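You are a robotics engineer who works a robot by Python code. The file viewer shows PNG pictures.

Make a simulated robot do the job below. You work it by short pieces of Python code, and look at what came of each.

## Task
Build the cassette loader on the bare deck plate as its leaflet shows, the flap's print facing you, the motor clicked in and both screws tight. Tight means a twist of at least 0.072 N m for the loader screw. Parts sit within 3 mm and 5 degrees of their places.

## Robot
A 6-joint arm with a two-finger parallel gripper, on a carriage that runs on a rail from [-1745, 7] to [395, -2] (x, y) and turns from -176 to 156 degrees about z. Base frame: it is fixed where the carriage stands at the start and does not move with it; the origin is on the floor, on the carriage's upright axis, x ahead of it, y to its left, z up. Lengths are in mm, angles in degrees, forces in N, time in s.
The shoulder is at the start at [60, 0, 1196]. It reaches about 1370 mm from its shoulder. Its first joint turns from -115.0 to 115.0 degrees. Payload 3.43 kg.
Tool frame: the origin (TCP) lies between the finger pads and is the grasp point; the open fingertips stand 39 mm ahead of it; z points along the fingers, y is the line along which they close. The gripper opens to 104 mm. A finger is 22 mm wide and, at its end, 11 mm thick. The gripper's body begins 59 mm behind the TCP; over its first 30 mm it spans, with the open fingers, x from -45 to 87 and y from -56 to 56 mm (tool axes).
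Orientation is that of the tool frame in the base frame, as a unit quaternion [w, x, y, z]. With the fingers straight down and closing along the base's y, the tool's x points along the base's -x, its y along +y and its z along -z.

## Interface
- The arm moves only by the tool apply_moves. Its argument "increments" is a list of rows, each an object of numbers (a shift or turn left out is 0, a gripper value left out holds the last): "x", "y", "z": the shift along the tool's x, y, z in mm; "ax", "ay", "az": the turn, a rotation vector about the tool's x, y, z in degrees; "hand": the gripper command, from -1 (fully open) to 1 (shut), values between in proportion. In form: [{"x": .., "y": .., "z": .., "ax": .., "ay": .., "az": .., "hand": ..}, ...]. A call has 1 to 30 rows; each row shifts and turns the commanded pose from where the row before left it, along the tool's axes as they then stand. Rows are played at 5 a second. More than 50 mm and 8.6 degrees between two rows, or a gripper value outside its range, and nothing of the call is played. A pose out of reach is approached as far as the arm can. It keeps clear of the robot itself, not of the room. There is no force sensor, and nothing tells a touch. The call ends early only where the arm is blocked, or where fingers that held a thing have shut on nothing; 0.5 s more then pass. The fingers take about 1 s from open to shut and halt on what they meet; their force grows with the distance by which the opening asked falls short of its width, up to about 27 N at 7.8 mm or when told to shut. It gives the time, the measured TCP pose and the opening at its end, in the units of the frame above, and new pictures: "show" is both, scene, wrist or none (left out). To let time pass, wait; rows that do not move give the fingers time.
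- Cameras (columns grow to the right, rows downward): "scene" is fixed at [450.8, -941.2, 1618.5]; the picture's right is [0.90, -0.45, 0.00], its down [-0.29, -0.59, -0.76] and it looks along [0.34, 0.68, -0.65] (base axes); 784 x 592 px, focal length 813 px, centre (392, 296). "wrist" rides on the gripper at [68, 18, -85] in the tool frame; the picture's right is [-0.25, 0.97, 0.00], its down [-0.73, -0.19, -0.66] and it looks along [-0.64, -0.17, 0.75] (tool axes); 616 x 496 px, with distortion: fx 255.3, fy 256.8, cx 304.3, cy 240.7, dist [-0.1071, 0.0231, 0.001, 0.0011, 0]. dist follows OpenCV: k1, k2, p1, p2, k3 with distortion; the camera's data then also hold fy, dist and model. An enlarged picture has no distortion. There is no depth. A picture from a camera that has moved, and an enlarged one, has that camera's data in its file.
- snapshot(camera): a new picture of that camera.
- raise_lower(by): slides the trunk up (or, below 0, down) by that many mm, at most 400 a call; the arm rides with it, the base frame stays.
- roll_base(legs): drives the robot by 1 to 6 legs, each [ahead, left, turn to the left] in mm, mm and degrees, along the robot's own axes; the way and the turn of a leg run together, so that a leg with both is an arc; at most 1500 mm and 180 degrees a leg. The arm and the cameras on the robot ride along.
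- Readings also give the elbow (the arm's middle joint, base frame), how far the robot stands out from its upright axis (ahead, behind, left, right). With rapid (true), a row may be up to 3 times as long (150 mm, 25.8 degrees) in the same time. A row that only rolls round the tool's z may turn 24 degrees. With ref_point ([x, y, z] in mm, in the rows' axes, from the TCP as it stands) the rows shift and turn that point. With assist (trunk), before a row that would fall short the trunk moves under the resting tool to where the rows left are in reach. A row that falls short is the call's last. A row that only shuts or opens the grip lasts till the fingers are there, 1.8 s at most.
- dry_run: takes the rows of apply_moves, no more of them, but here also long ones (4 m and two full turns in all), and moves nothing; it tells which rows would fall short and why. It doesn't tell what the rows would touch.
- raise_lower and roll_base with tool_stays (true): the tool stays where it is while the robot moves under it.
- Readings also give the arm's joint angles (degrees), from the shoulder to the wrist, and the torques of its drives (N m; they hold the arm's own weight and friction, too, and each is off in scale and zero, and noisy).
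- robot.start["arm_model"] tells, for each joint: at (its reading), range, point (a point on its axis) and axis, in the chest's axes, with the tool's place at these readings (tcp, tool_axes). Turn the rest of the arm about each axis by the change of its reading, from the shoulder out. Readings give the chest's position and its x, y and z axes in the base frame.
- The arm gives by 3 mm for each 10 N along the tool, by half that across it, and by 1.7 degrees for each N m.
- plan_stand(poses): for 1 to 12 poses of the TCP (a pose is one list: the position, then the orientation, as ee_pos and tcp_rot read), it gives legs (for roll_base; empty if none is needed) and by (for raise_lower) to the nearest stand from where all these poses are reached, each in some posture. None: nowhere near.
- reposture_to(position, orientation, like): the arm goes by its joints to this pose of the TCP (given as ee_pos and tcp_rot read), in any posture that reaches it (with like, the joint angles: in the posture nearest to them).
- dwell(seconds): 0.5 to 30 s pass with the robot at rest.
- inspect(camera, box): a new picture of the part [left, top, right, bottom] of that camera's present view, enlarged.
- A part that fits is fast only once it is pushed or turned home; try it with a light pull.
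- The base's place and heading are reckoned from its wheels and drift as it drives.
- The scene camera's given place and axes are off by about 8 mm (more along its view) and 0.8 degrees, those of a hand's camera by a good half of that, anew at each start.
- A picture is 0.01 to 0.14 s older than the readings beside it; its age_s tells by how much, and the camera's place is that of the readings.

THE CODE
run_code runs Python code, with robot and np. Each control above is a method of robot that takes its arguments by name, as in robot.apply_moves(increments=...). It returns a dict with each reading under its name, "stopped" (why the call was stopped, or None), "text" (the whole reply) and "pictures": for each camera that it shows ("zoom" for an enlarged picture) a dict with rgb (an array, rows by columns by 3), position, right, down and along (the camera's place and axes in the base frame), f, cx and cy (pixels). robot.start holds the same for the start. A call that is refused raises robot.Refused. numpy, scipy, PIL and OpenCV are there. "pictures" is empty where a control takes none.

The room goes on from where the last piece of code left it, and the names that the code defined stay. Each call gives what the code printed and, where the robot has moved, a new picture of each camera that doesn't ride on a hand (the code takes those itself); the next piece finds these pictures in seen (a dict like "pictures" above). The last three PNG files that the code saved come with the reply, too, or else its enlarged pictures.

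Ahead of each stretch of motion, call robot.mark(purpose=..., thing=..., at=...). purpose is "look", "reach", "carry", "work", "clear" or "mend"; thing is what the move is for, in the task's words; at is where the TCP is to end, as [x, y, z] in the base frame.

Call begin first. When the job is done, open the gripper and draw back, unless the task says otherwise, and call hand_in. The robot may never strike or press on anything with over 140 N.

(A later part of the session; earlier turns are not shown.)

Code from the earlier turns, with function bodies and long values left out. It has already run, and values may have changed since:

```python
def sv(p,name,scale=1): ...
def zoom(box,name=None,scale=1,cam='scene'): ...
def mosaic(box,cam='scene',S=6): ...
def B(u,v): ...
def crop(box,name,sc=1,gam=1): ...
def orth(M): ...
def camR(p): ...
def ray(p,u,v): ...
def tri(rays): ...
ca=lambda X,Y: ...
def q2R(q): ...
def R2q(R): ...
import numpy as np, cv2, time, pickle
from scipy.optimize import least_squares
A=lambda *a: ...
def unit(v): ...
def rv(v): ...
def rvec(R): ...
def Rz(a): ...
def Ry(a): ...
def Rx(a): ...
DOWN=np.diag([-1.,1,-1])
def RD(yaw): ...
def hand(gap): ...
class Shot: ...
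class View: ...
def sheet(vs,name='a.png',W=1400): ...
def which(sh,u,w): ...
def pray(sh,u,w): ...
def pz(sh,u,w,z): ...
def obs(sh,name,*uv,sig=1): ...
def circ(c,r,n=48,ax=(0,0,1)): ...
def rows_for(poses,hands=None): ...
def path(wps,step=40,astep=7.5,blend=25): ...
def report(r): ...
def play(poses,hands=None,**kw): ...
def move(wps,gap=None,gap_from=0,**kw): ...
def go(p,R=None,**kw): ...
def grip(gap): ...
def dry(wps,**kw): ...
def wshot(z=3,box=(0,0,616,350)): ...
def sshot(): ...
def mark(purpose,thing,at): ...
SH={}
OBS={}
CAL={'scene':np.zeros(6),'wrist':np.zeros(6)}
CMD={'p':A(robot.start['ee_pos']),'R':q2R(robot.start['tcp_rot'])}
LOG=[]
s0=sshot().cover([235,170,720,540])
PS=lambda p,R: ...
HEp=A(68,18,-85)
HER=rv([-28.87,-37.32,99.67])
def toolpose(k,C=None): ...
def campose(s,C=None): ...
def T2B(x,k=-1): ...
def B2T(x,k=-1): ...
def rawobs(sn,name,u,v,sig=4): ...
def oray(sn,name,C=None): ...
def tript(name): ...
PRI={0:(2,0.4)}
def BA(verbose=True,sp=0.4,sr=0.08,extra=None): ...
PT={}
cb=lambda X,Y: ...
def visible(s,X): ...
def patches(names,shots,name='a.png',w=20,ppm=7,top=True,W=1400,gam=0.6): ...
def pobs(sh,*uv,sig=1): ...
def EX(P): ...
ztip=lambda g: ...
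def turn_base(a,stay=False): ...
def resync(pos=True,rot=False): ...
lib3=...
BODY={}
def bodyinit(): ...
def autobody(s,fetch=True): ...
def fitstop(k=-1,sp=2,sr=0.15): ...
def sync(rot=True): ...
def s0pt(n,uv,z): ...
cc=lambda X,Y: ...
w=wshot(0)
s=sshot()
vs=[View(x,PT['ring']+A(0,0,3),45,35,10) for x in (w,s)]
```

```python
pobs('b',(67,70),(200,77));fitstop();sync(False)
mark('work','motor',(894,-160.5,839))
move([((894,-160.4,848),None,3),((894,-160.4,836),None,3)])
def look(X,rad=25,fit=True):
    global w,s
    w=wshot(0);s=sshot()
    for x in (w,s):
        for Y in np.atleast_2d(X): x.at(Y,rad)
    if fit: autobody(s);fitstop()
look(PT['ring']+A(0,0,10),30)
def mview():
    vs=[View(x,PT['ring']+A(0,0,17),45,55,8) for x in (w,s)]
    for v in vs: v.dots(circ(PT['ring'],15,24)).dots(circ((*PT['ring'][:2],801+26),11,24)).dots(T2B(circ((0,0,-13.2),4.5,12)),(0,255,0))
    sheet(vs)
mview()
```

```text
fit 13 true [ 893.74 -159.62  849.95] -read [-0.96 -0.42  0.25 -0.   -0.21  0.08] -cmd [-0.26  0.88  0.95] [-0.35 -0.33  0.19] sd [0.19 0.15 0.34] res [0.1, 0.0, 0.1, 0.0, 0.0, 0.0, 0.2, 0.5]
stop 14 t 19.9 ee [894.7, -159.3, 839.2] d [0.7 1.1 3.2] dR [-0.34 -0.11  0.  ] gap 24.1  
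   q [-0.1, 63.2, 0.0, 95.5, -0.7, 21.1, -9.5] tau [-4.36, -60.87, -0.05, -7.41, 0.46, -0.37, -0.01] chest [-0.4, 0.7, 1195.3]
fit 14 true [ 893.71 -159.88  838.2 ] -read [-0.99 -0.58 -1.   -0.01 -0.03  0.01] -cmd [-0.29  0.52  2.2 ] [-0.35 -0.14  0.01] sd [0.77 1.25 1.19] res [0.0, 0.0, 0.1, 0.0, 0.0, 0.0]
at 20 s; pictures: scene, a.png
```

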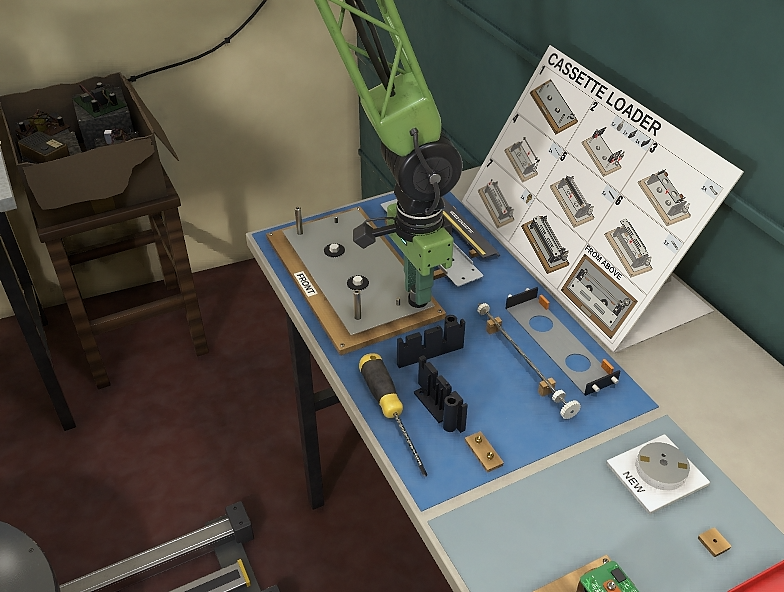

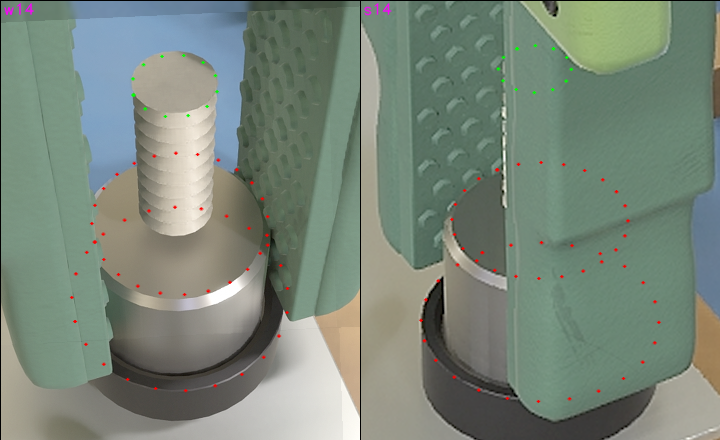

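```python
move([((894,-160.2,831),None,2.5)])
s=sshot();autobody(s);fitstop()
move([((894,-160.2,841.3),None,4)])
look(PT['ring']+A(0,0,10),30);mview()
```

```text
stop 15 t 21.0 ee [894.7, -159.3, 839.2] d [0.7 0.9 8.2] dR [-0.46 -0.23  0.  ] gap 24.1  
   q [-0.1, 63.3, 0.0, 95.4, -0.9, 21.2, -9.3] tau [-7.0, -50.01, 0.04, -5.87, 0.69, -0.96, -0.08] chest [-0.9, 0.2, 1195.7]
fit 15 true [ 893.83 -160.02  838.22] -read [-0.87 -0.72 -0.98  0.   -0.    0.01] -cmd [-0.17  0.18  7.22] [-0.45 -0.23  0.01] sd [0.77 1.25 1.19] res [0.0, 0.0, 0.1, 0.0, 0.0, 0.0]
stop 16 t 22.1 ee [894.8, -159.4, 839.2] d [ 0.8  0.8 -2.1] dR [-0.23  0.    0.  ] gap 24.1  
   q [0.0, 63.2, 0.0, 95.5, -0.4, 21.2, -9.8] tau [-6.2, -70.86, -0.35, -12.65, 0.21, -0.79, 0.08] chest [1.1, 1.0, 1194.9]
fit 16 true [ 893.72 -159.96  838.24] -read [-1.08 -0.56 -0.96 -0.01 -0.03  0.  ] -cmd [-0.28  0.24 -3.06] [-0.24 -0.03  0.  ] sd [0.77 1.25 1.19] res [0.0, 0.0, 0.1, 0.0, 0.0, 0.0]
at 22 s; pictures: scene, a.png
```

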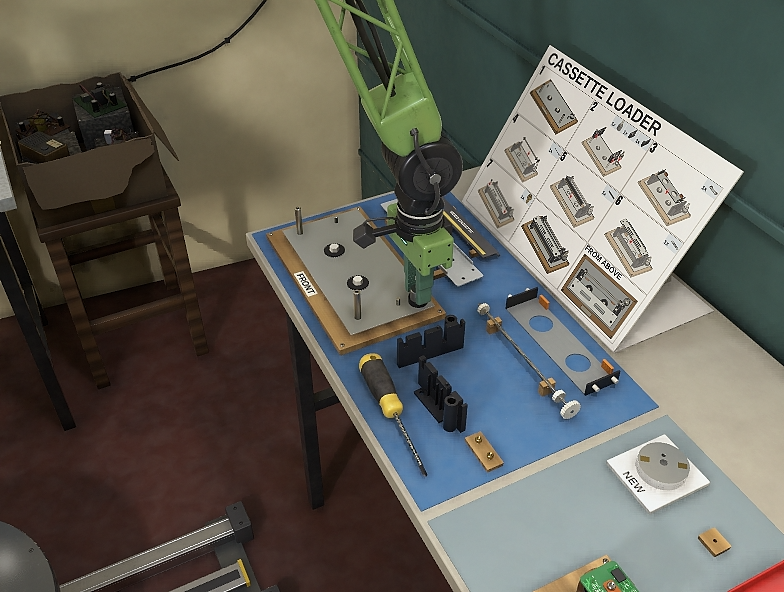

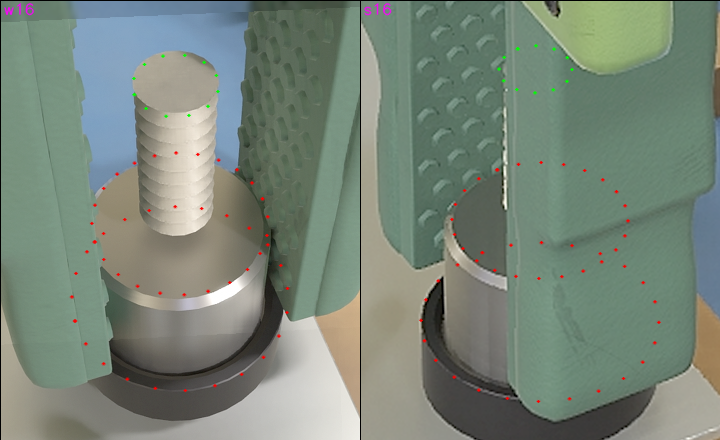

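```python
go((893.4,-161.1,841.5))
s=sshot();autobody(s);fitstop()
vs=[View('s0',(862,-247,810),125,80,6,gam=0.5),View('w12',(862,-247,810),108,80,6,gam=0.45),View('s0',(865,-250,833.7),56,120,6,gam=0.5,top=True),View('w3',(865,-250,833.7),56,120,6,gam=0.45,top=True),View('w12',(865,-250,833.7),56,120,6,gam=0.45,top=True),View('w2',(865,-250,833.7),56,120,6,gam=0.45,top=True)]
sheet(vs)
```

```text
stop 17 t 22.5 ee [894.8, -159.4, 839.2] d [ 1.4  1.7 -2.3] dR [-0.11  0.    0.  ] gap 24.1  
   q [0.0, 63.2, 0.0, 95.5, -0.4, 21.2, -9.9] tau [-2.58, -71.58, -0.18, -11.39, -0.14, -0.74, 0.26] chest [1.1, 1.2, 1195.2]
fit 17 true [ 893.71 -159.84  838.41] -read [-1.09 -0.44 -0.79 -0.03 -0.04  0.02] -cmd [ 0.31  1.26 -3.09] [-0.14 -0.04  0.02] sd [0.76 1.24 1.18] res [0.0, 0.1, 0.1, 0.0, 0.0, 0.0]
at 23 s; pictures: scene, a.png
```

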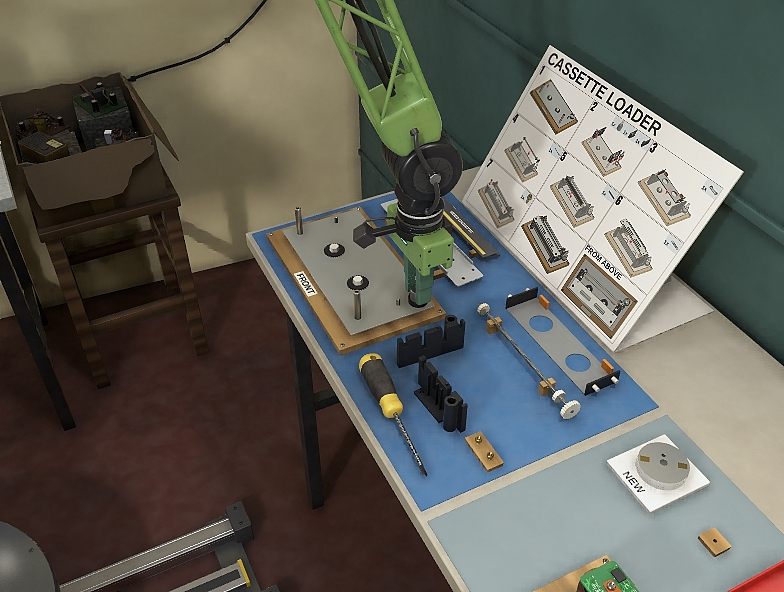

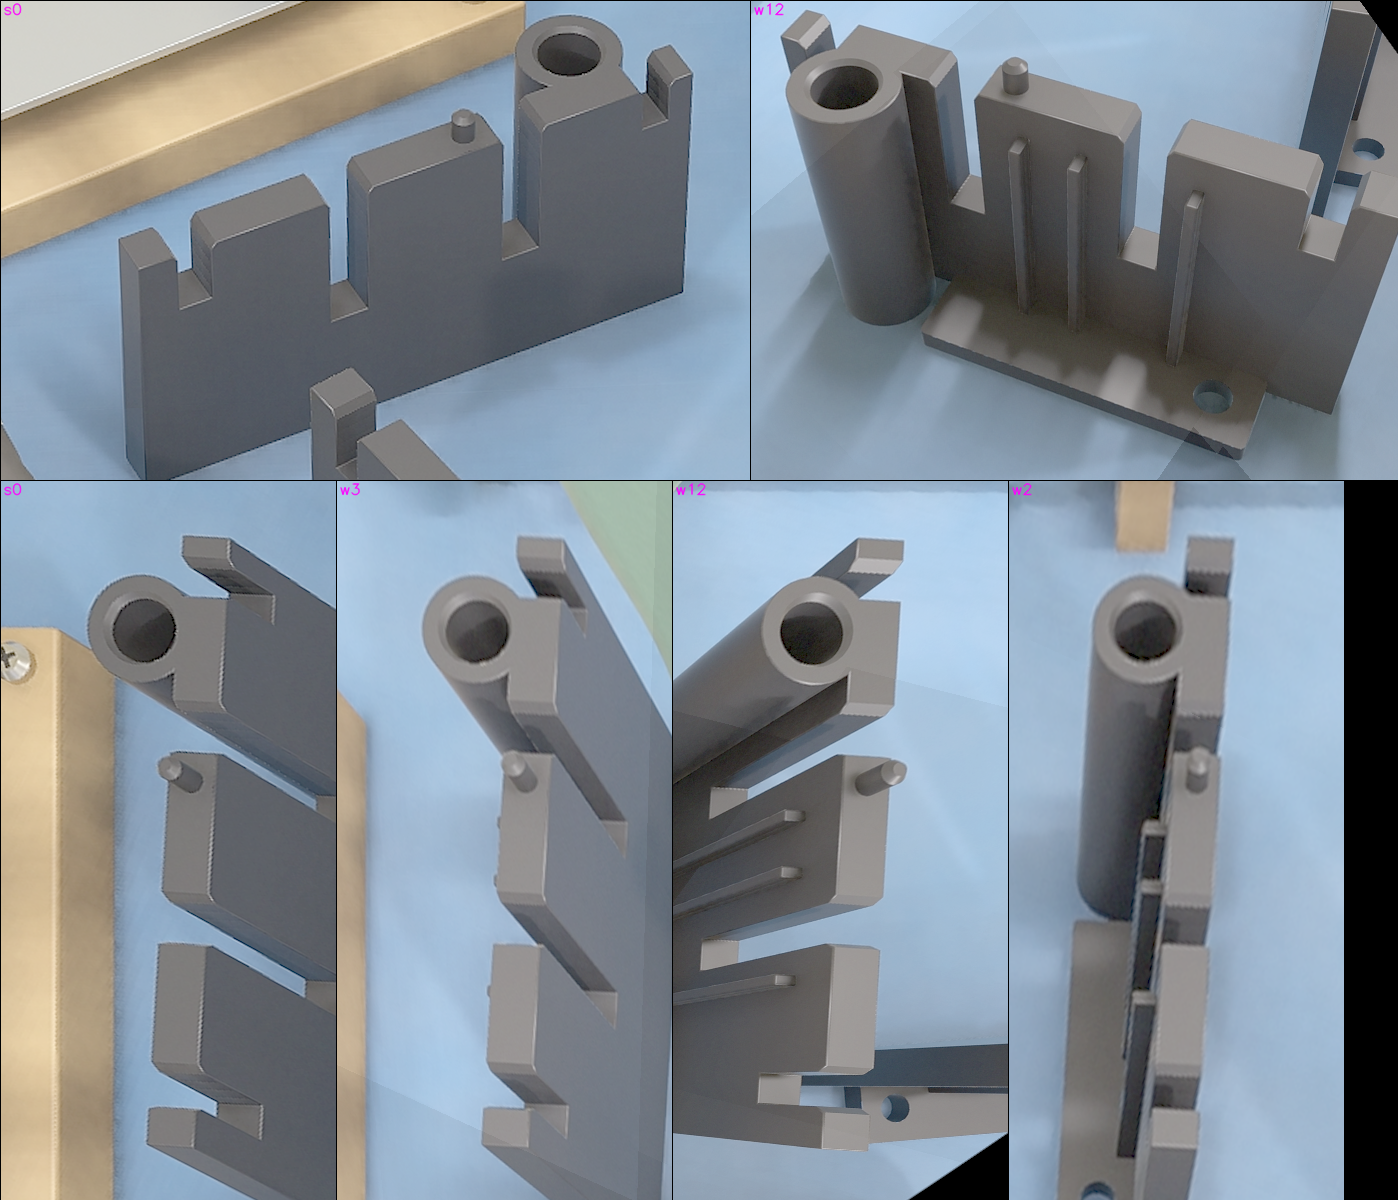

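```python
def wallframe(o,ang,side):
    # side=+1 right wall, -1 left wall; returns origin, matrix with columns u,v,z
    u=Rz(ang)@A(1,0,0);v=side*(Rz(ang)@A(0,1,0));return A(o),np.stack([u,v,A(0,0,1)],1)
WH=53
def wallpts():
    P=[circ((0,0,WH),8.8,24),circ((0,0,0),8.8,24),circ((66,-1.2,3),3.4,12)]
    for u in (-15.8,85.8):
        for v in (6.2,14): P.append([(u,v,z) for z in np.linspace(0,WH,12)])
    P.append([(u,14,z) for u in np.linspace(-15.8,85.8,25) for z in (0,WH)])
    return np.vstack(P)
oA,MA=wallframe((900.7,-245.1,780.6),176.55,1)
gA=oA+MA@A(36.5,8.1,50.4);print(gA)
mark('clear','motor',(893,-161,895))
go((893.4,-161.1,840.0),gap=40)
mark('reach','right side wall',gA)
move([((893,-162,893),RD(-8),30),((880,-205,905),RD(-95)),((gA[0],gA[1],875),RD(-183.45)),(gA,None,20)],astep=8.3)
look(oA+MA@A(20,8,35),45)
sheet([View(x,oA+MA@A(20,8,35),90,80,6,gam=0.5).dots(oA+wallpts()@MA.T) for x in (w,s)])
```

```text
[ 863.78 -250.99  831.  ]
stop 18 t 23.3 ee [894.3, -160.2, 840.8] d [0.9 0.9 0.8] dR [-0.11  0.    0.  ] gap 39.7  
   q [-0.1, 63.1, 0.0, 95.4, -0.4, 21.4, -9.8] tau [-0.21, -65.52, -0.22, -8.25, 0.12, -0.01, -0.04] chest [1.0, 1.3, 1195.3]
stop 19 t 29.1 ee [864.3, -250.9, 832.5] d [0.52 0.09 1.5 ] dR [ 0.22 -0.35  0.13] gap 39.7  
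   q [6.5, 63.4, 0.0, 96.5, 0.7, 19.9, 166.0] tau [-0.62, -65.58, 0.09, -7.5, 0.06, -0.07, -0.04] chest [1.0, 1.3, 1195.3]
fit 19 true [ 864.3 -250.9  832.5] -read [0. 0. 0. 0. 0. 0.] -cmd [0.52 0.09 1.5 ] [ 0.22 -0.35  0.13] sd [2. 2. 2.] res []
at 29 s; pictures: scene, a.png
```

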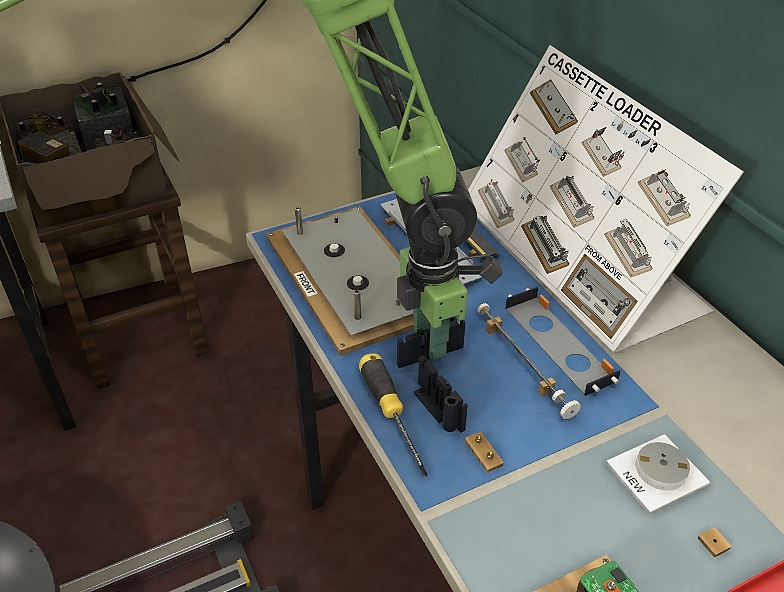

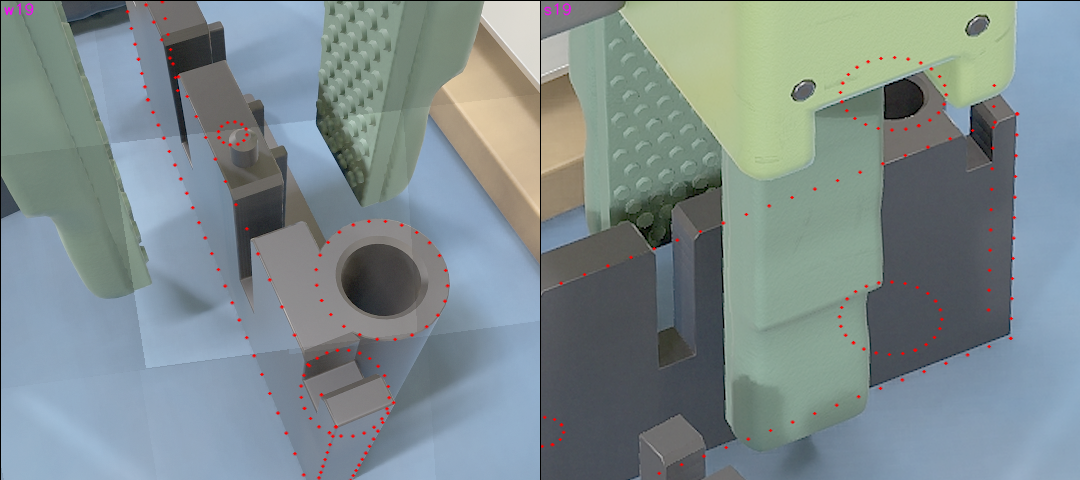

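```python
def bodyPT():
    for n,(x,nn) in BODY.items():
        ref={(1,-102.3):'T_b1',(1,-78.0):'T_b3',(0,-68.2):'T_b5',(0,-93.0):'T_bx-1_1_-93'}[(int(abs(nn[1])),x[2])]
        if n not in PT: PT[n]=np.abs(PT[ref])*np.sign(x)
bodyPT();obs('a','tubeA',(382,279.5));fitstop()
r=grip(0);assert 8<r['finger_gap']<14
p,Q=toolpose(19)
def held(o,M,k=-1): p,Q=toolpose(k);return Q.T@(o-p),Q.T@M
def tool_for(h,o,M): Q=M@h[1].T;return A(o)-Q@h[0],Q
hA=(A(36.5+0.5,-8.1,p[2]-780.6),A([[-1,0,0],[0,1,0],[0,0,-1]]))
print(held(oA,MA,19),hA)
oR,MR=wallframe((798.05,-152.0,801),-0.15,1)
pR,QR=tool_for(hA,oR,MR);print(pR)
mark('carry','right side wall',pR)
move([((864,-250,897),RD(-180),30),((852,-205,925),RD(-95)),(pR+A(0,0,70),QR),(pR+A(0,0,57),QR,12)],astep=8.3)
look([PT['PR']+A(0,0,5),PT['PR']+A(0,0,55),PT['PR']+A(66,0,5)],22)
w.cover((0,0,616,350),3)
def heldpts(h,P,k=-1): return T2B(h[0]+P@h[1].T,k)
sheet([View(w,oR+A(0,0,75),70,100,6,gam=0.5).dots(heldpts(hA,wallpts())).dots(circ(PT['PR'],3.5,12),(0,255,0)),View(s,oR+A(35,0,72),120,100,6,gam=0.5).dots(heldpts(hA,wallpts())).dots(circ(PT['PR'],3.5,12),(0,255,0))])
DECK=['FR','BR','FL','BL','dFR','dFL','dBR','hubR','hubL','pinL','pinR','PL','PR','tpR','tpR2','tpL','tpL2','sc1','sc2','tubeB','mat1']
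def wfeat(names=None):
    ns=[n for n in (names or DECK) if visible(w.name,PT[n])]
    for n in ns: w.at(PT[n])
    patches(ns,[w.name],'b.png')
wfeat()
```

```text
fit 19 true [ 864.3  -250.69  832.19] -read [-0.    0.21 -0.31  0.1   0.02  0.08] -cmd [0.52 0.3  1.19] [ 0.32 -0.33  0.2 ] sd [0.19 0.24 0.37] res [0.0, 0.0, 0.0, 0.1, 0.1]
stop 20 t 29.9 ee [864.2, -250.8, 832.4] d [0.42 0.19 1.4 ] dR [ 0.34 -0.24  0.13] gap 12.0  
   q [6.5, 63.4, 0.0, 96.5, 0.6, 19.9, 166.0] tau [-0.79, -65.33, 0.0, -8.26, 0.1, 0.05, 0.02] chest [1.0, 1.3, 1195.2]
(array([35.74, -7.34, 51.83]), array([[-1.  , -0.  ,  0.01],
       [-0.  ,  1.  , -0.01],
       [-0.01, -0.01, -1.  ]])) (array([37.  , -8.1 , 51.59]), array([[-1.,  0.,  0.],
       [ 0.,  1.,  0.],
       [ 0.,  0., -1.]]))
[ 835.07 -144.    852.59]
stop 21 t 35.7 ee [835.1, -141.8, 908.7] d [ 0.03  2.2  -0.89] dR [ 0.34 -0.   -0.19] gap 12.0  
   q [-0.5, 55.9, 0.0, 105.6, 0.8, 18.5, -10.2] tau [-0.75, -62.2, -0.1, -8.39, 0.11, 0.02, -0.03] chest [1.1, 1.2, 1195.2]
fit 21 true [ 835.14 -142.3   908.38] -read [ 0.04 -0.5  -0.32 -0.03 -0.06  0.04] -cmd [ 0.07  1.69 -1.21] [ 0.31 -0.06 -0.15] sd [0.68 1.29 1.09] res [0.0, 0.0, 0.1, 0.0, 0.1, 0.0]
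at 36 s; pictures: scene, a.png, b.png
```

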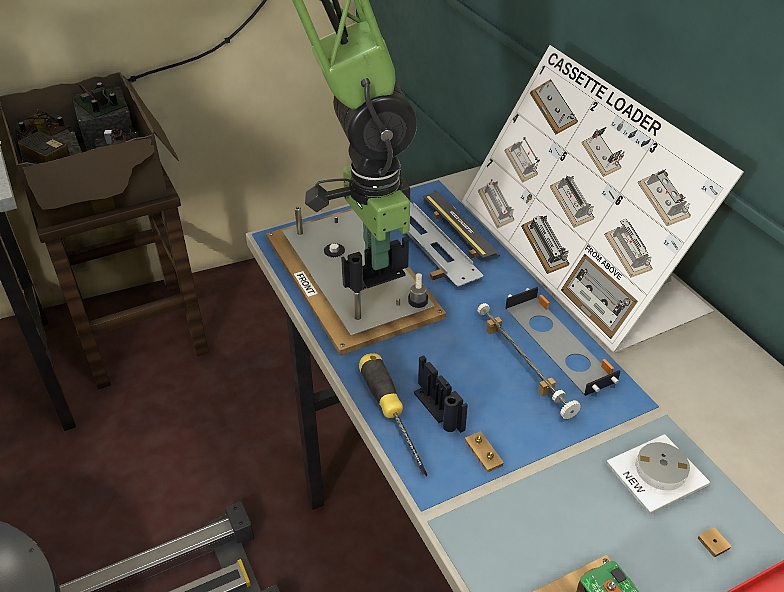

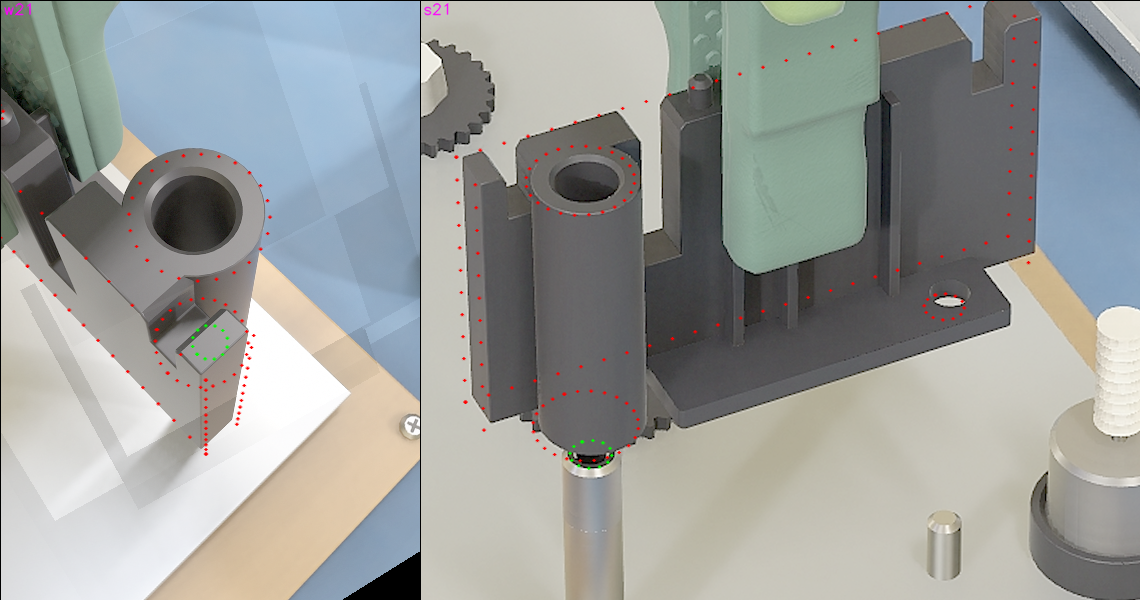

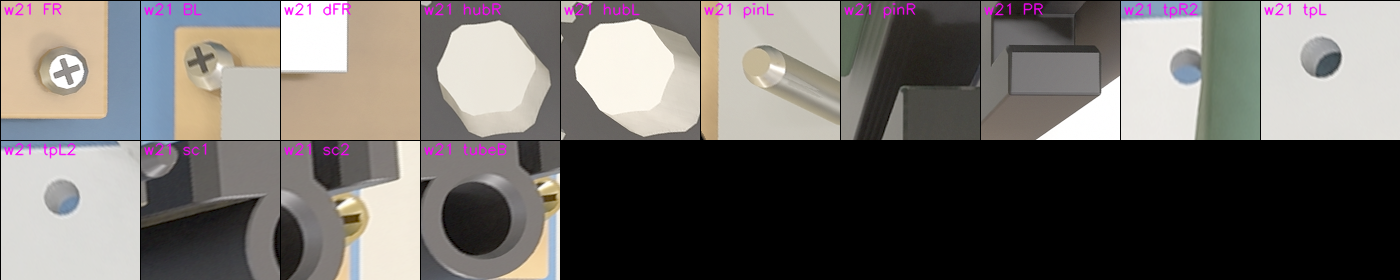

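```python
pobs('b',(66,73),(201,62),(346,70),(486,66),(625,66),(758,65),(1186,65),(1321,57),(61,197),(483,213))
BA(False,sp=1.0)
def tri2(sh,*uv): return tri([pray(sh,*q) for q in uv])
for n,uv in dict(tube=[(193,212),(585,178)],fbo=[(233,419),(491,422)],fto=[(247,331),(484,184)],fti=[(198,373),(464,157)]).items():
    X,e=tri2('a',*uv);print(n,X,e,B2T(X))
print(toolpose(-1)[0],PT['PR'],PT['pinR'],PT['PL'],PT['pinL'])
print('hole',pz('a',948,294,860.5))
```

```text
cost 36.6 dof 307
scene [ -0.15 -10.27   3.76  -0.87   0.44  -0.37] +- [1.27 1.24 1.62 0.06 0.08 0.07]
wrist [ 0.8   3.11 -2.14  0.17 -0.17 -0.25] +- [0.23 0.18 0.82 0.06 0.08 0.07]
16 [-0.67 -0.36 -0.68  0.   -0.02 -0.  ] +- [0.71 1.01 0.97 0.11 0.11 0.11]
17 [-0.68 -0.23 -0.51 -0.02 -0.02  0.01] +- [0.71 1.   0.96 0.11 0.11 0.11]
19 [ 0.45  0.5   0.02 -0.   -0.    0.  ] +- [0.74 0.66 1.36 0.12 0.12 0.12]
21 [ 0.36 -0.41 -0.28 -0.19 -0.01  0.09] +- [0.44 0.49 0.47 0.05 0.05 0.05]
big: [(('w3', 'tip'), 1.2)]
tube [ 799.34 -149.83  909.98] [0.04, 0.04] [36.09 -7.78 -1.59]
fbo [ 783.84 -143.67  858.45] [0.12, 0.12] [51.63 -1.82 49.95]
fto [ 783.92 -143.8   909.64] [0.24, 0.24] [51.54 -1.82 -1.24]
fti [ 784.01 -136.06  909.67] [0.01, 0.01] [51.48  5.93 -1.24]
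[ 835.46 -142.21  908.42] [ 798.43 -151.78  852.22] [ 864.27 -153.74  813.49] [799.13  76.26 852.2 ] [865.51  77.36 812.51]
hole [ 866.36 -149.11  860.5 ]
at 36 s; pictures: none, as the robot has not moved
```

```python
WH=52
sync(False);p=CMD['p']+A(-0.9,-1.8,0)
move([(p+A(0,0,-4),None,4),(p+A(0,0,-13),None,4)])
look([PT['PR']+A(0,0,5),PT['PR']+A(66,0,-5)],22)
hA=(A(36.1,-7.8,50.3),hA[1])
sheet([View(s,oR+A(35,0,45),120,90,5,gam=0.5).dots(heldpts(hA,wallpts())).dots(circ(PT['PR'],3.5,12),(0,255,0))])
```

```text
stop 22 t 37.0 ee [835.3, -144.8, 896.7] d [ 0.74 -0.79  1.28] dR [ 0.34 -0.   -0.31] gap 12.0  
   q [-0.3, 56.8, 0.0, 105.5, 0.8, 17.7, -10.4] tau [-0.53, -62.3, -0.11, -8.1, -0.09, -0.24, 0.07] chest [1.1, 1.2, 1195.2]
fit 22 true [ 834.42 -144.89  896.23] -read [-0.88 -0.09 -0.47 -0.03 -0.05  0.04] -cmd [-0.14 -0.88  0.8 ] [ 0.31 -0.05 -0.27] sd [0.68 1.29 1.11] res [0.0, 0.0, 0.1, 0.0, 0.1, 0.1]
at 37 s; pictures: scene, a.png
```

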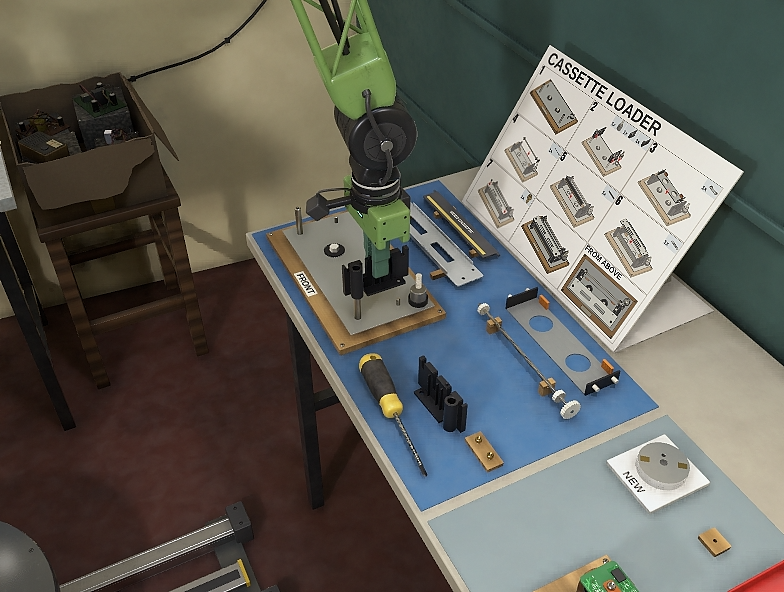

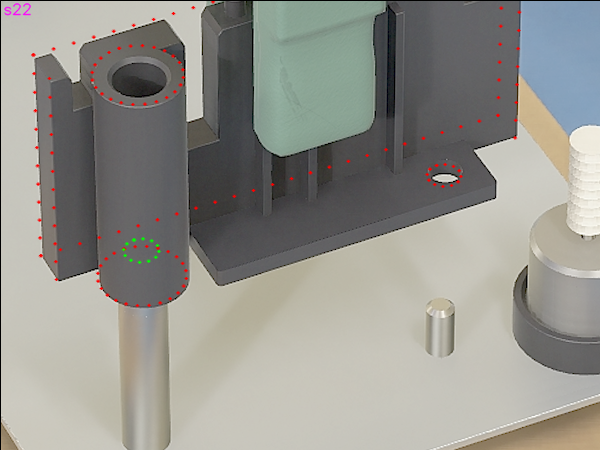

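```python
p=CMD['p']+A(0,0.4,0)
move([((p[0],p[1],866),Rz(0.2)@CMD['R'],10),((p[0],p[1],849.5),None,4)])
look([PT['PR']+A(0,0,-5),PT['PR']+A(0,0,-40),PT['PR']+A(66,0,-40)],22)
sheet([View(s,oR+A(35,0,25),120,80,5,gam=0.5).dots(oR+wallpts()@MR.T),View(w,oR+A(0,0,52),30,30,10,top=True)])
sheet([View(x,(830,-342,833.7),115,45,6,gam=0.5,top=True) for x in ('s0','w3','w2','w21')],'b.png')
```

```text
stop 23 t 39.2 ee [835.5, -144.8, 852.4] d [ 0.94 -1.19  2.9 ] dR [ 0.11  0.11 -0.05] gap 12.0  
   q [-0.3, 60.2, 0.0, 104.6, 0.5, 15.3, -10.3] tau [2.55, -62.15, 0.6, -8.42, -0.45, -0.92, -0.17] chest [0.8, 1.4, 1195.3]
fit 23 true [ 834.51 -144.61  852.05] -read [-0.99  0.19 -0.35 -0.01 -0.03  0.01] -cmd [-0.05 -1.    2.55] [ 0.11  0.09 -0.04] sd [0.67 1.26 1.16] res [0.0, 0.0, 0.0, 0.0, 0.0, 0.0]
at 39 s; pictures: scene, a.png, b.png
```

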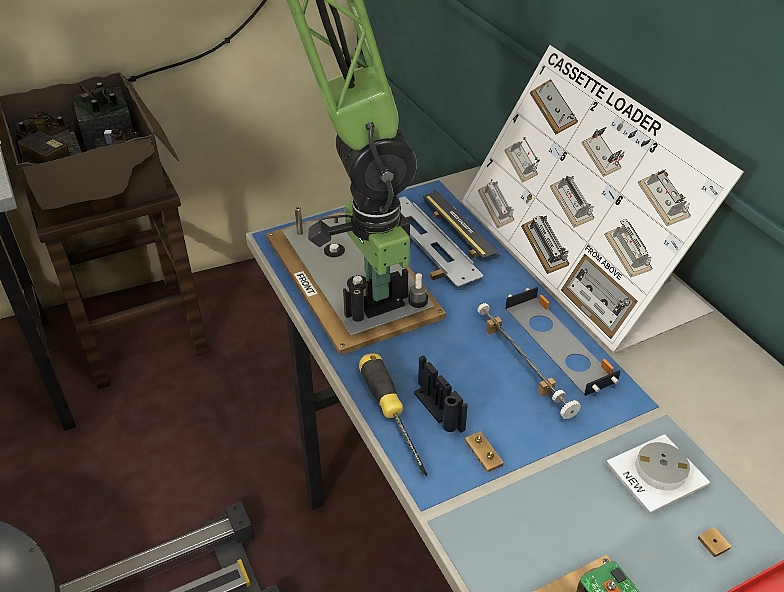

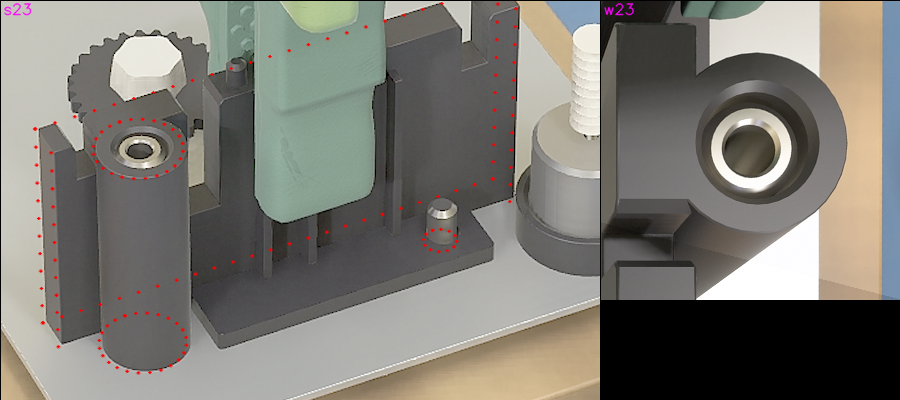

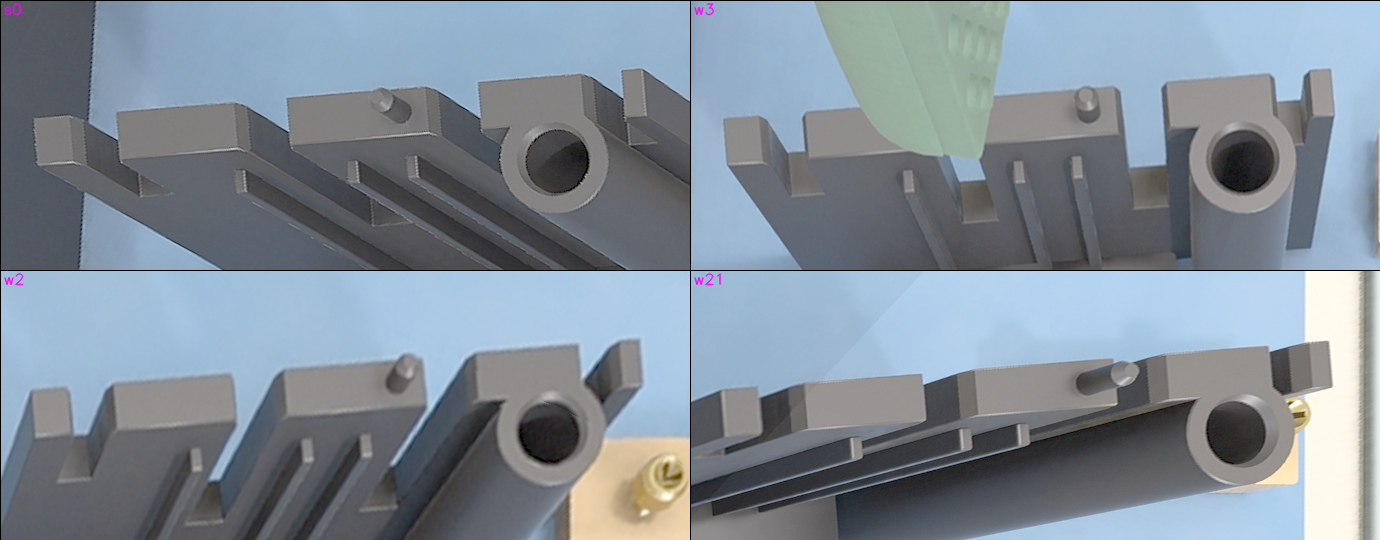

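```python
oB,MB=wallframe((*PT['tubeB'][:2],781.6),94.7,-1)
gB=oB+MB@A(36.3,8.0,50.0);print(gB)
mark('clear','right side wall',(834.5,-144,900))
go(CMD['p']+A(-0.3,-0.6,2),gap=32)
mark('reach','left side wall',gB)
move([((834.5,-145,897),RD(0),25),((833,-250,905),RD(55)),((gB[0],gB[1],876),RD(94.7)),(gB+A(0,0,-0.7),None,20)],astep=8.3)
look(oB+MB@A(20,8,35),45)
sheet([View(x,oB+MB@A(20,8,35),90,80,5,gam=0.5).dots(oB+wallpts()@MB.T) for x in (w,s)])
```

```text
[ 831.16 -339.49  831.6 ]
stop 24 t 40.2 ee [833.6, -144.7, 851.6] d [-0.66 -0.49  0.1 ] dR [ 0.   -0.11  0.29] gap 31.8  
   q [-0.3, 60.1, 0.0, 104.8, 0.1, 14.9, -10.2] tau [-0.42, -62.62, -0.32, -6.6, -0.01, -0.04, -0.06] chest [0.9, 1.3, 1195.2]
stop 25 t 44.0 ee [832.3, -339.4, 832.4] d [1.14 0.09 1.5 ] dR [-0.15 -0.33 -0.08] gap 31.8  
   q [12.9, 63.4, 0.0, 96.6, 0.2, 19.8, -117.9] tau [-1.17, -65.85, -0.48, -7.69, 0.04, -0.04, -0.07] chest [1.0, 1.3, 1195.2]
fit 25 true [ 834.96 -336.3   827.7 ] -read [ 2.66  3.1  -4.7   0.04  0.    0.13] -cmd [ 3.8   3.19 -3.2 ] [-0.11 -0.33  0.05] sd [0.87 1.19 1.43] res [3.4, 0.7, 0.6, 0.9, 0.1, 0.2]
at 44 s; pictures: scene, a.png
```

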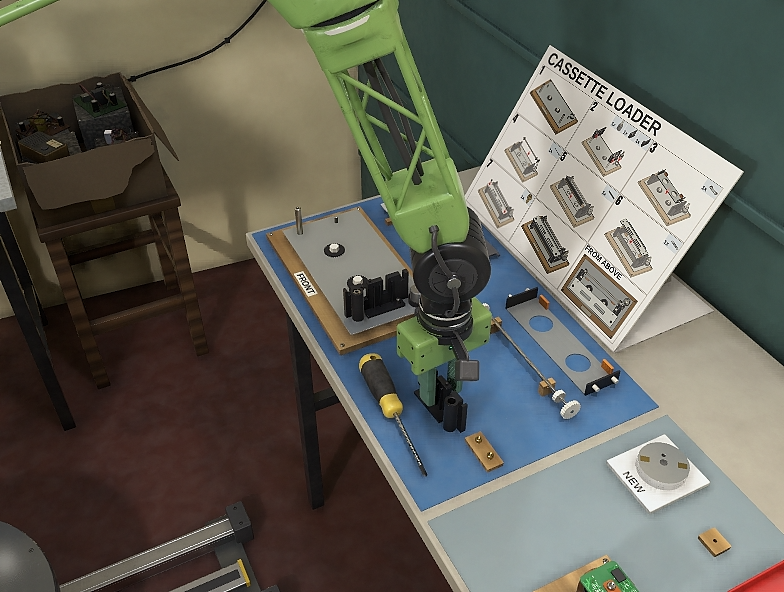

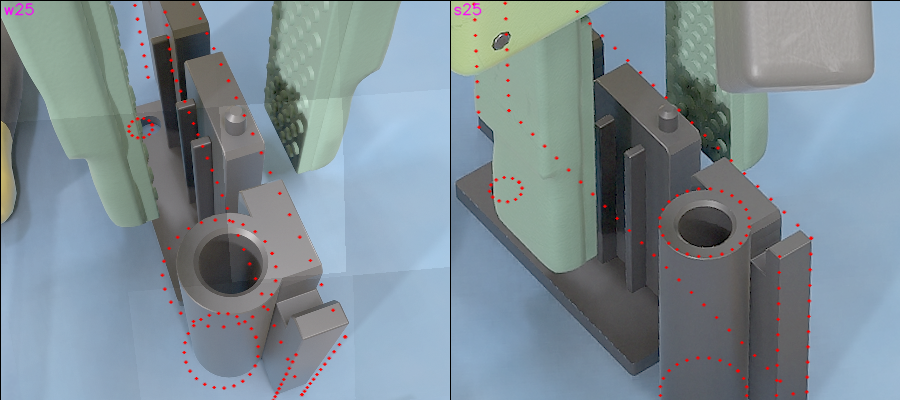

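```python
for k in [k for k in OBS if k[0]=='s25']: del OBS[k]
CAL.pop(25);time.sleep(1)
look(oB+MB@A(20,8,35),45,fit=False);print(autobody(s))
v=View(s,T2B((0,0,-85)),130,70,4)
v.dots(T2B([PT[n] for n in BODY]))
sheet([View(w,T2B((0,-16,18)),36,40,11),View(s,T2B((0,-16,18)),36,40,11),View(w,PT['tubeB'],22,22,10,top=True),v])
```

```text
['T_by1_1_-102', 'T_b6', 'T_bx1_1_-93', 'T_by1_-1_-78', 'T_b5', 'T_bx-1_1_-93']
at 44 s; pictures: a.png
```

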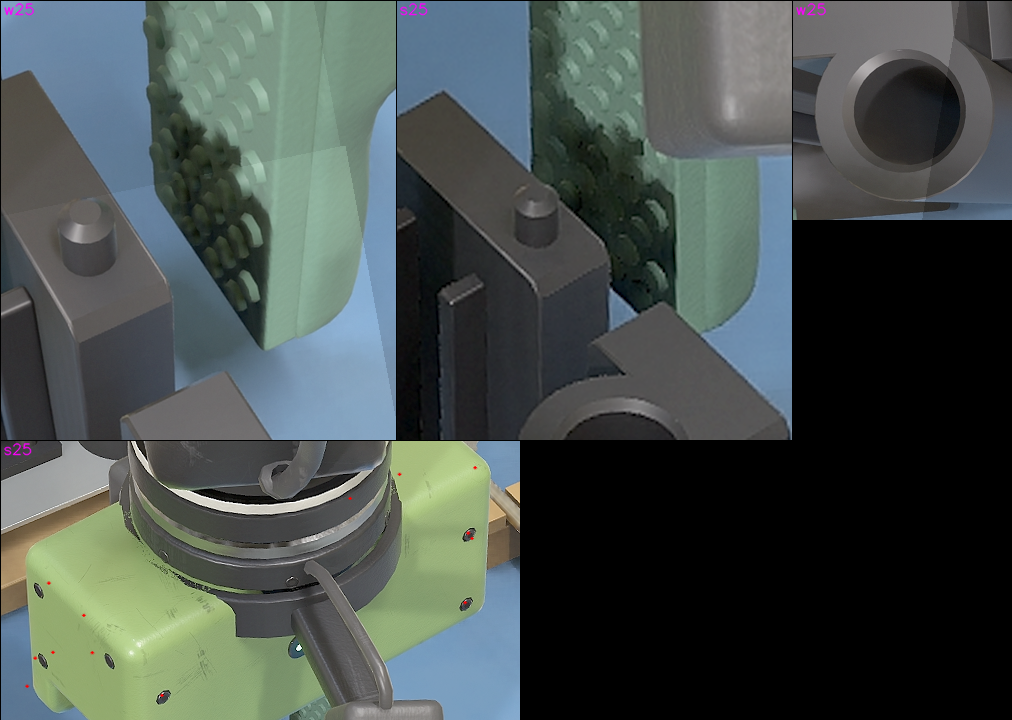

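```python
for n in list(PT):
    if n.startswith('T_by') or (n.startswith('T_bx') and n!='T_bx-1_1_-93'): del PT[n]
bodyPT()
EX0=EX
def EX(P):
    o=[EX0(P)]
    for n,(x,nn) in BODY.items():
        ref={(1,-102.3):'T_b1',(1,-78.0):'T_b3',(0,-68.2):'T_b5',(0,-93.0):'T_bx-1_1_-93'}[(int(abs(nn[1])),x[2])]
        if n in P and n!=ref: o.append((P[n]-np.abs(P[ref])*np.sign(x))/0.25)
    return np.concatenate(o)
obs('a','tubeB',(903,110));BA(False,sp=1.0,extra=EX);fitstop()
print(held(oB,MB)[0])
hB=(A(held(oB,MB)[0][0],7.9,held(oB,MB)[0][2]),A([[-1,0,0],[0,-1,0],[0,0,-1]]))
r=grip(0);assert 8<r['finger_gap']<14
oL,ML=wallframe((*PT['PL'][:2],801.3),-0.15,-1)
pL,QL=tool_for(hB,oL,ML);print(pL)
mark('carry','left side wall',pL)
sync(False)
move([((831,-335,905),RD(90),30),((833,-200,940),RD(55)),(pL+A(0,0,72),QL),(pL+A(0,0,57),QL,12)],astep=8.3)
look([PT['PL']+A(0,0,5),PT['PL']+A(0,0,55),PT['PL']+A(66,0,5),PT['PL']+A(66,0,55)],22)
w.cover((0,0,616,350),3)
sheet([View(w,oL+A(0,0,75),70,100,6,gam=0.5).dots(heldpts(hB,wallpts())).dots(circ(PT['PL'],3.5,12),(0,255,0)),View(s,oL+A(35,-10,72),130,110,6,gam=0.5).dots(heldpts(hB,wallpts())).dots(circ(PT['PL'],3.5,12),(0,255,0))])
DECK.remove('tubeB');wfeat()
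```

```text
cost 39.0 dof 366
scene [-0.56 -9.88  3.71 -0.89  0.42 -0.39] +- [1.1  1.15 1.58 0.05 0.06 0.06]
wrist [ 0.71  3.12 -1.88  0.18 -0.19 -0.24] +- [0.2  0.16 0.79 0.05 0.07 0.06]
21 [ 0.46 -0.49 -0.17 -0.19 -0.01  0.09] +- [0.4  0.46 0.44 0.05 0.05 0.05]
22 [-0.73 -0.08 -0.42 -0.02 -0.04  0.03] +- [0.63 1.03 0.91 0.11 0.11 0.11]
23 [-0.83  0.16 -0.29 -0.   -0.02  0.01] +- [0.63 1.01 0.94 0.11 0.11 0.11]
25 [ 0.33 -0.02 -0.49  0.06  0.02 -0.01] +- [0.44 0.51 0.63 0.11 0.1  0.1 ]
big: [(('w3', 'tip'), 1.2)]
fit 25 true [ 832.64 -339.42  831.91] -read [ 0.34 -0.02 -0.49  0.06  0.01 -0.01] -cmd [1.47 0.06 1.01] [-0.09 -0.32 -0.09] sd [0.23 0.31 0.45] res [0.0, 0.0, 0.0, 0.0, 0.1, 0.0, 0.1]
[36.15  9.68 50.34]
stop 26 t 44.7 ee [832.1, -339.3, 832.4] d [0.94 0.19 1.5 ] dR [-0.15 -0.33 -0.08] gap 12.0  
   q [12.9, 63.4, 0.0, 96.6, 0.2, 19.8, -117.9] tau [-1.01, -64.85, -0.13, -8.68, 0.2, 0.12, -0.08] chest [1.0, 1.3, 1195.2]
[835.54  68.1  851.64]
stop 27 t 48.4 ee [834.0, 67.1, 909.5] d [-1.54 -1.    0.86] dR [-0.11 -0.11  0.26] gap 12.0  
   q [-15.9, 55.5, 0.0, 106.9, -0.5, 17.4, 6.1] tau [-0.33, -61.49, -0.15, -7.23, 0.09, 0.17, 0.03] chest [0.9, 1.3, 1195.2]
fit 27 true [834.48  66.88 909.65] -read [ 0.48 -0.22  0.15 -0.02 -0.03  0.02] -cmd [-1.06 -1.22  1.01] [-0.13 -0.14  0.28] sd [0.62 1.47 0.98] res [0.0, 0.0, 0.1, 0.0, 0.1, 0.0]
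at 48 s; pictures: scene, a.png, b.png
```

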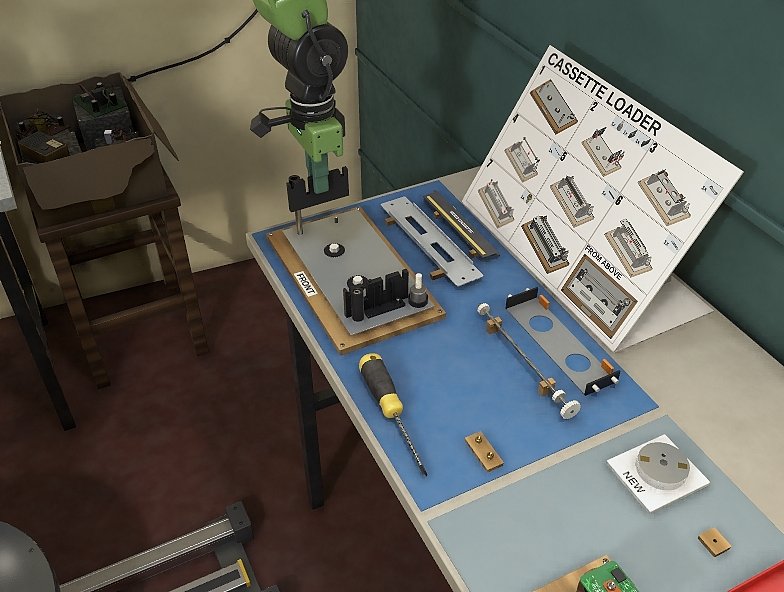

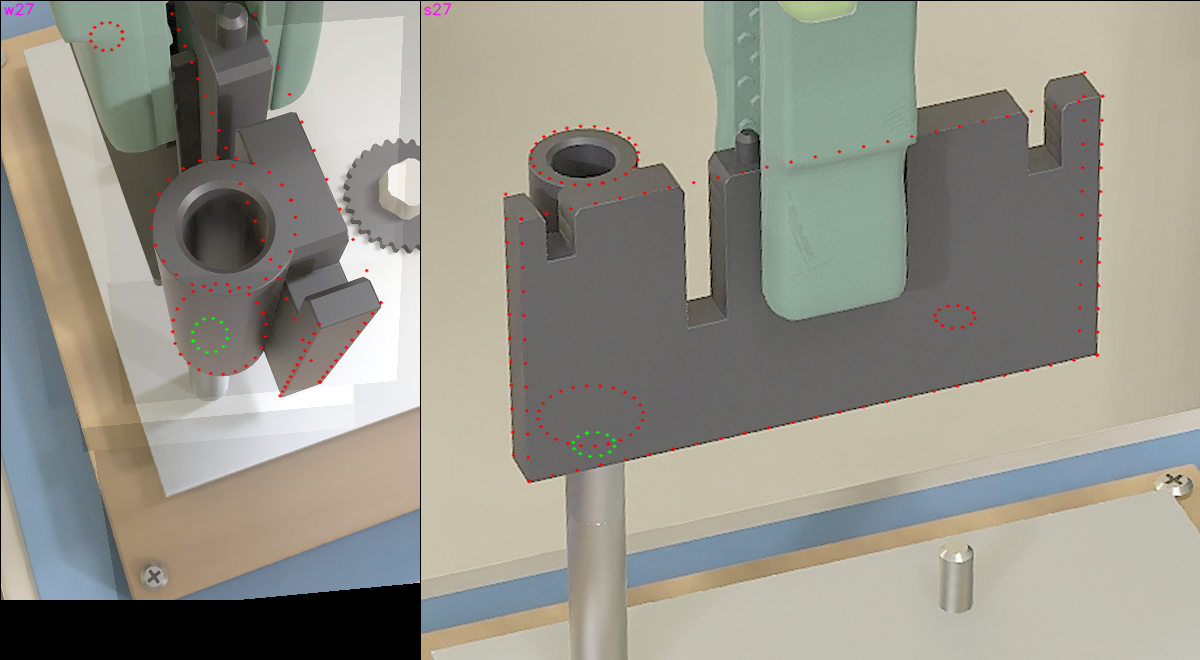

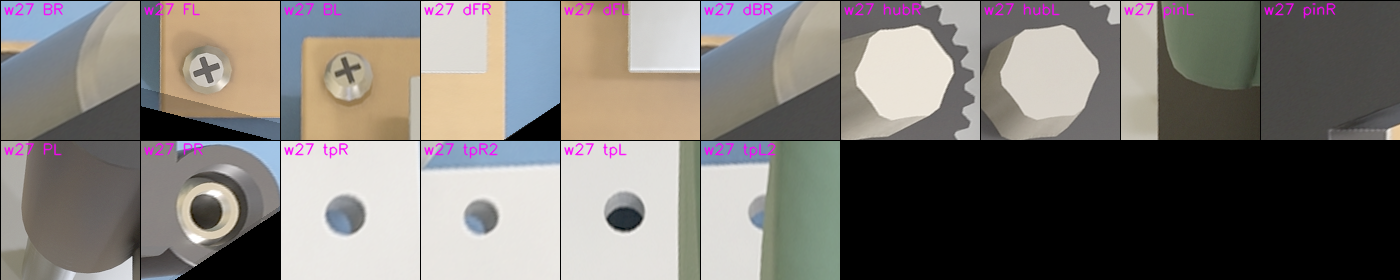

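```python
pobs('b',(206,70),(347,70),(486,72),(629,70),(904,73),(1050,72),(206,211),(345,215),(481,216),(624,211))
BA(False,sp=1.0,extra=EX)
X,e=tri2('a',(226,226),(583,158));print(X,e,B2T(X),PT['PL'],PT['pinL'],PT['PR'],PT['pinR'],PT['dFL'],PT['dFR'])
print(rvec(toolpose(-1)[1]@DOWN.T))
d=PT['PL']-X;d[2]=0;print(d);assert np.linalg.norm(d)<3
sync(False);p=CMD['p']+d
move([(p+A(0,0,-5),Rz(-0.2)@CMD['R'],4),(p+A(0,0,-14),None,4)])
s=sshot();autobody(s);fitstop()
sheet([View(s.at(oL+A(35,-10,45),50),oL+A(35,-10,45),120,90,4,gam=0.5).dots(heldpts(hB,wallpts()))])
```

```text
cost 40.9 dof 398
scene [-0.62 -9.97  3.78 -0.88  0.42 -0.39] +- [1.08 1.11 1.48 0.05 0.06 0.06]
wrist [ 0.72  3.12 -1.88  0.18 -0.19 -0.25] +- [0.19 0.15 0.79 0.05 0.07 0.06]
22 [-0.76 -0.06 -0.42 -0.02 -0.04  0.03] +- [0.63 1.03 0.9  0.11 0.11 0.11]
23 [-0.86  0.19 -0.29 -0.   -0.02  0.01] +- [0.62 1.01 0.94 0.11 0.11 0.11]
25 [ 0.32 -0.   -0.52  0.06  0.02 -0.01] +- [0.43 0.5  0.62 0.11 0.1  0.1 ]
27 [ 0.45 -0.4   0.2  -0.08 -0.07  0.04] +- [0.51 0.61 0.53 0.08 0.05 0.06]
big: [(('w3', 'tip'), 1.2)]
[797.82  74.37 911.04] [0.02, 0.02] [36.6   7.77 -1.49] [799.37  76.13 852.1 ] [865.86  77.48 812.19] [ 798.62 -151.89  852.15] [ 864.49 -153.79  813.34] [775.71  95.88 801.1 ] [ 774.81 -179.86  800.88]
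[-0.2  -0.18  0.16]
[1.55 1.76 0.  ]
stop 28 t 49.8 ee [836.3, 68.1, 894.9] d [ 0.3  -0.36 -0.8 ] dR [-0.23 -0.11  0.01] gap 12.0  
   q [-16.0, 56.6, 0.0, 106.4, -0.8, 16.8, 6.9] tau [-1.55, -62.44, 0.25, -8.33, 0.28, -0.29, -0.03] chest [1.1, 1.3, 1195.2]
fit 28 true [835.98  68.61 895.15] -read [-0.32  0.51  0.25 -0.   -0.01  0.01] -cmd [-0.02  0.15 -0.55] [-0.23 -0.12  0.02] sd [0.62 1.47 1.  ] res [0.0, 0.0, 0.0, 0.0, 0.0, 0.0]
at 50 s; pictures: scene, a.png
```

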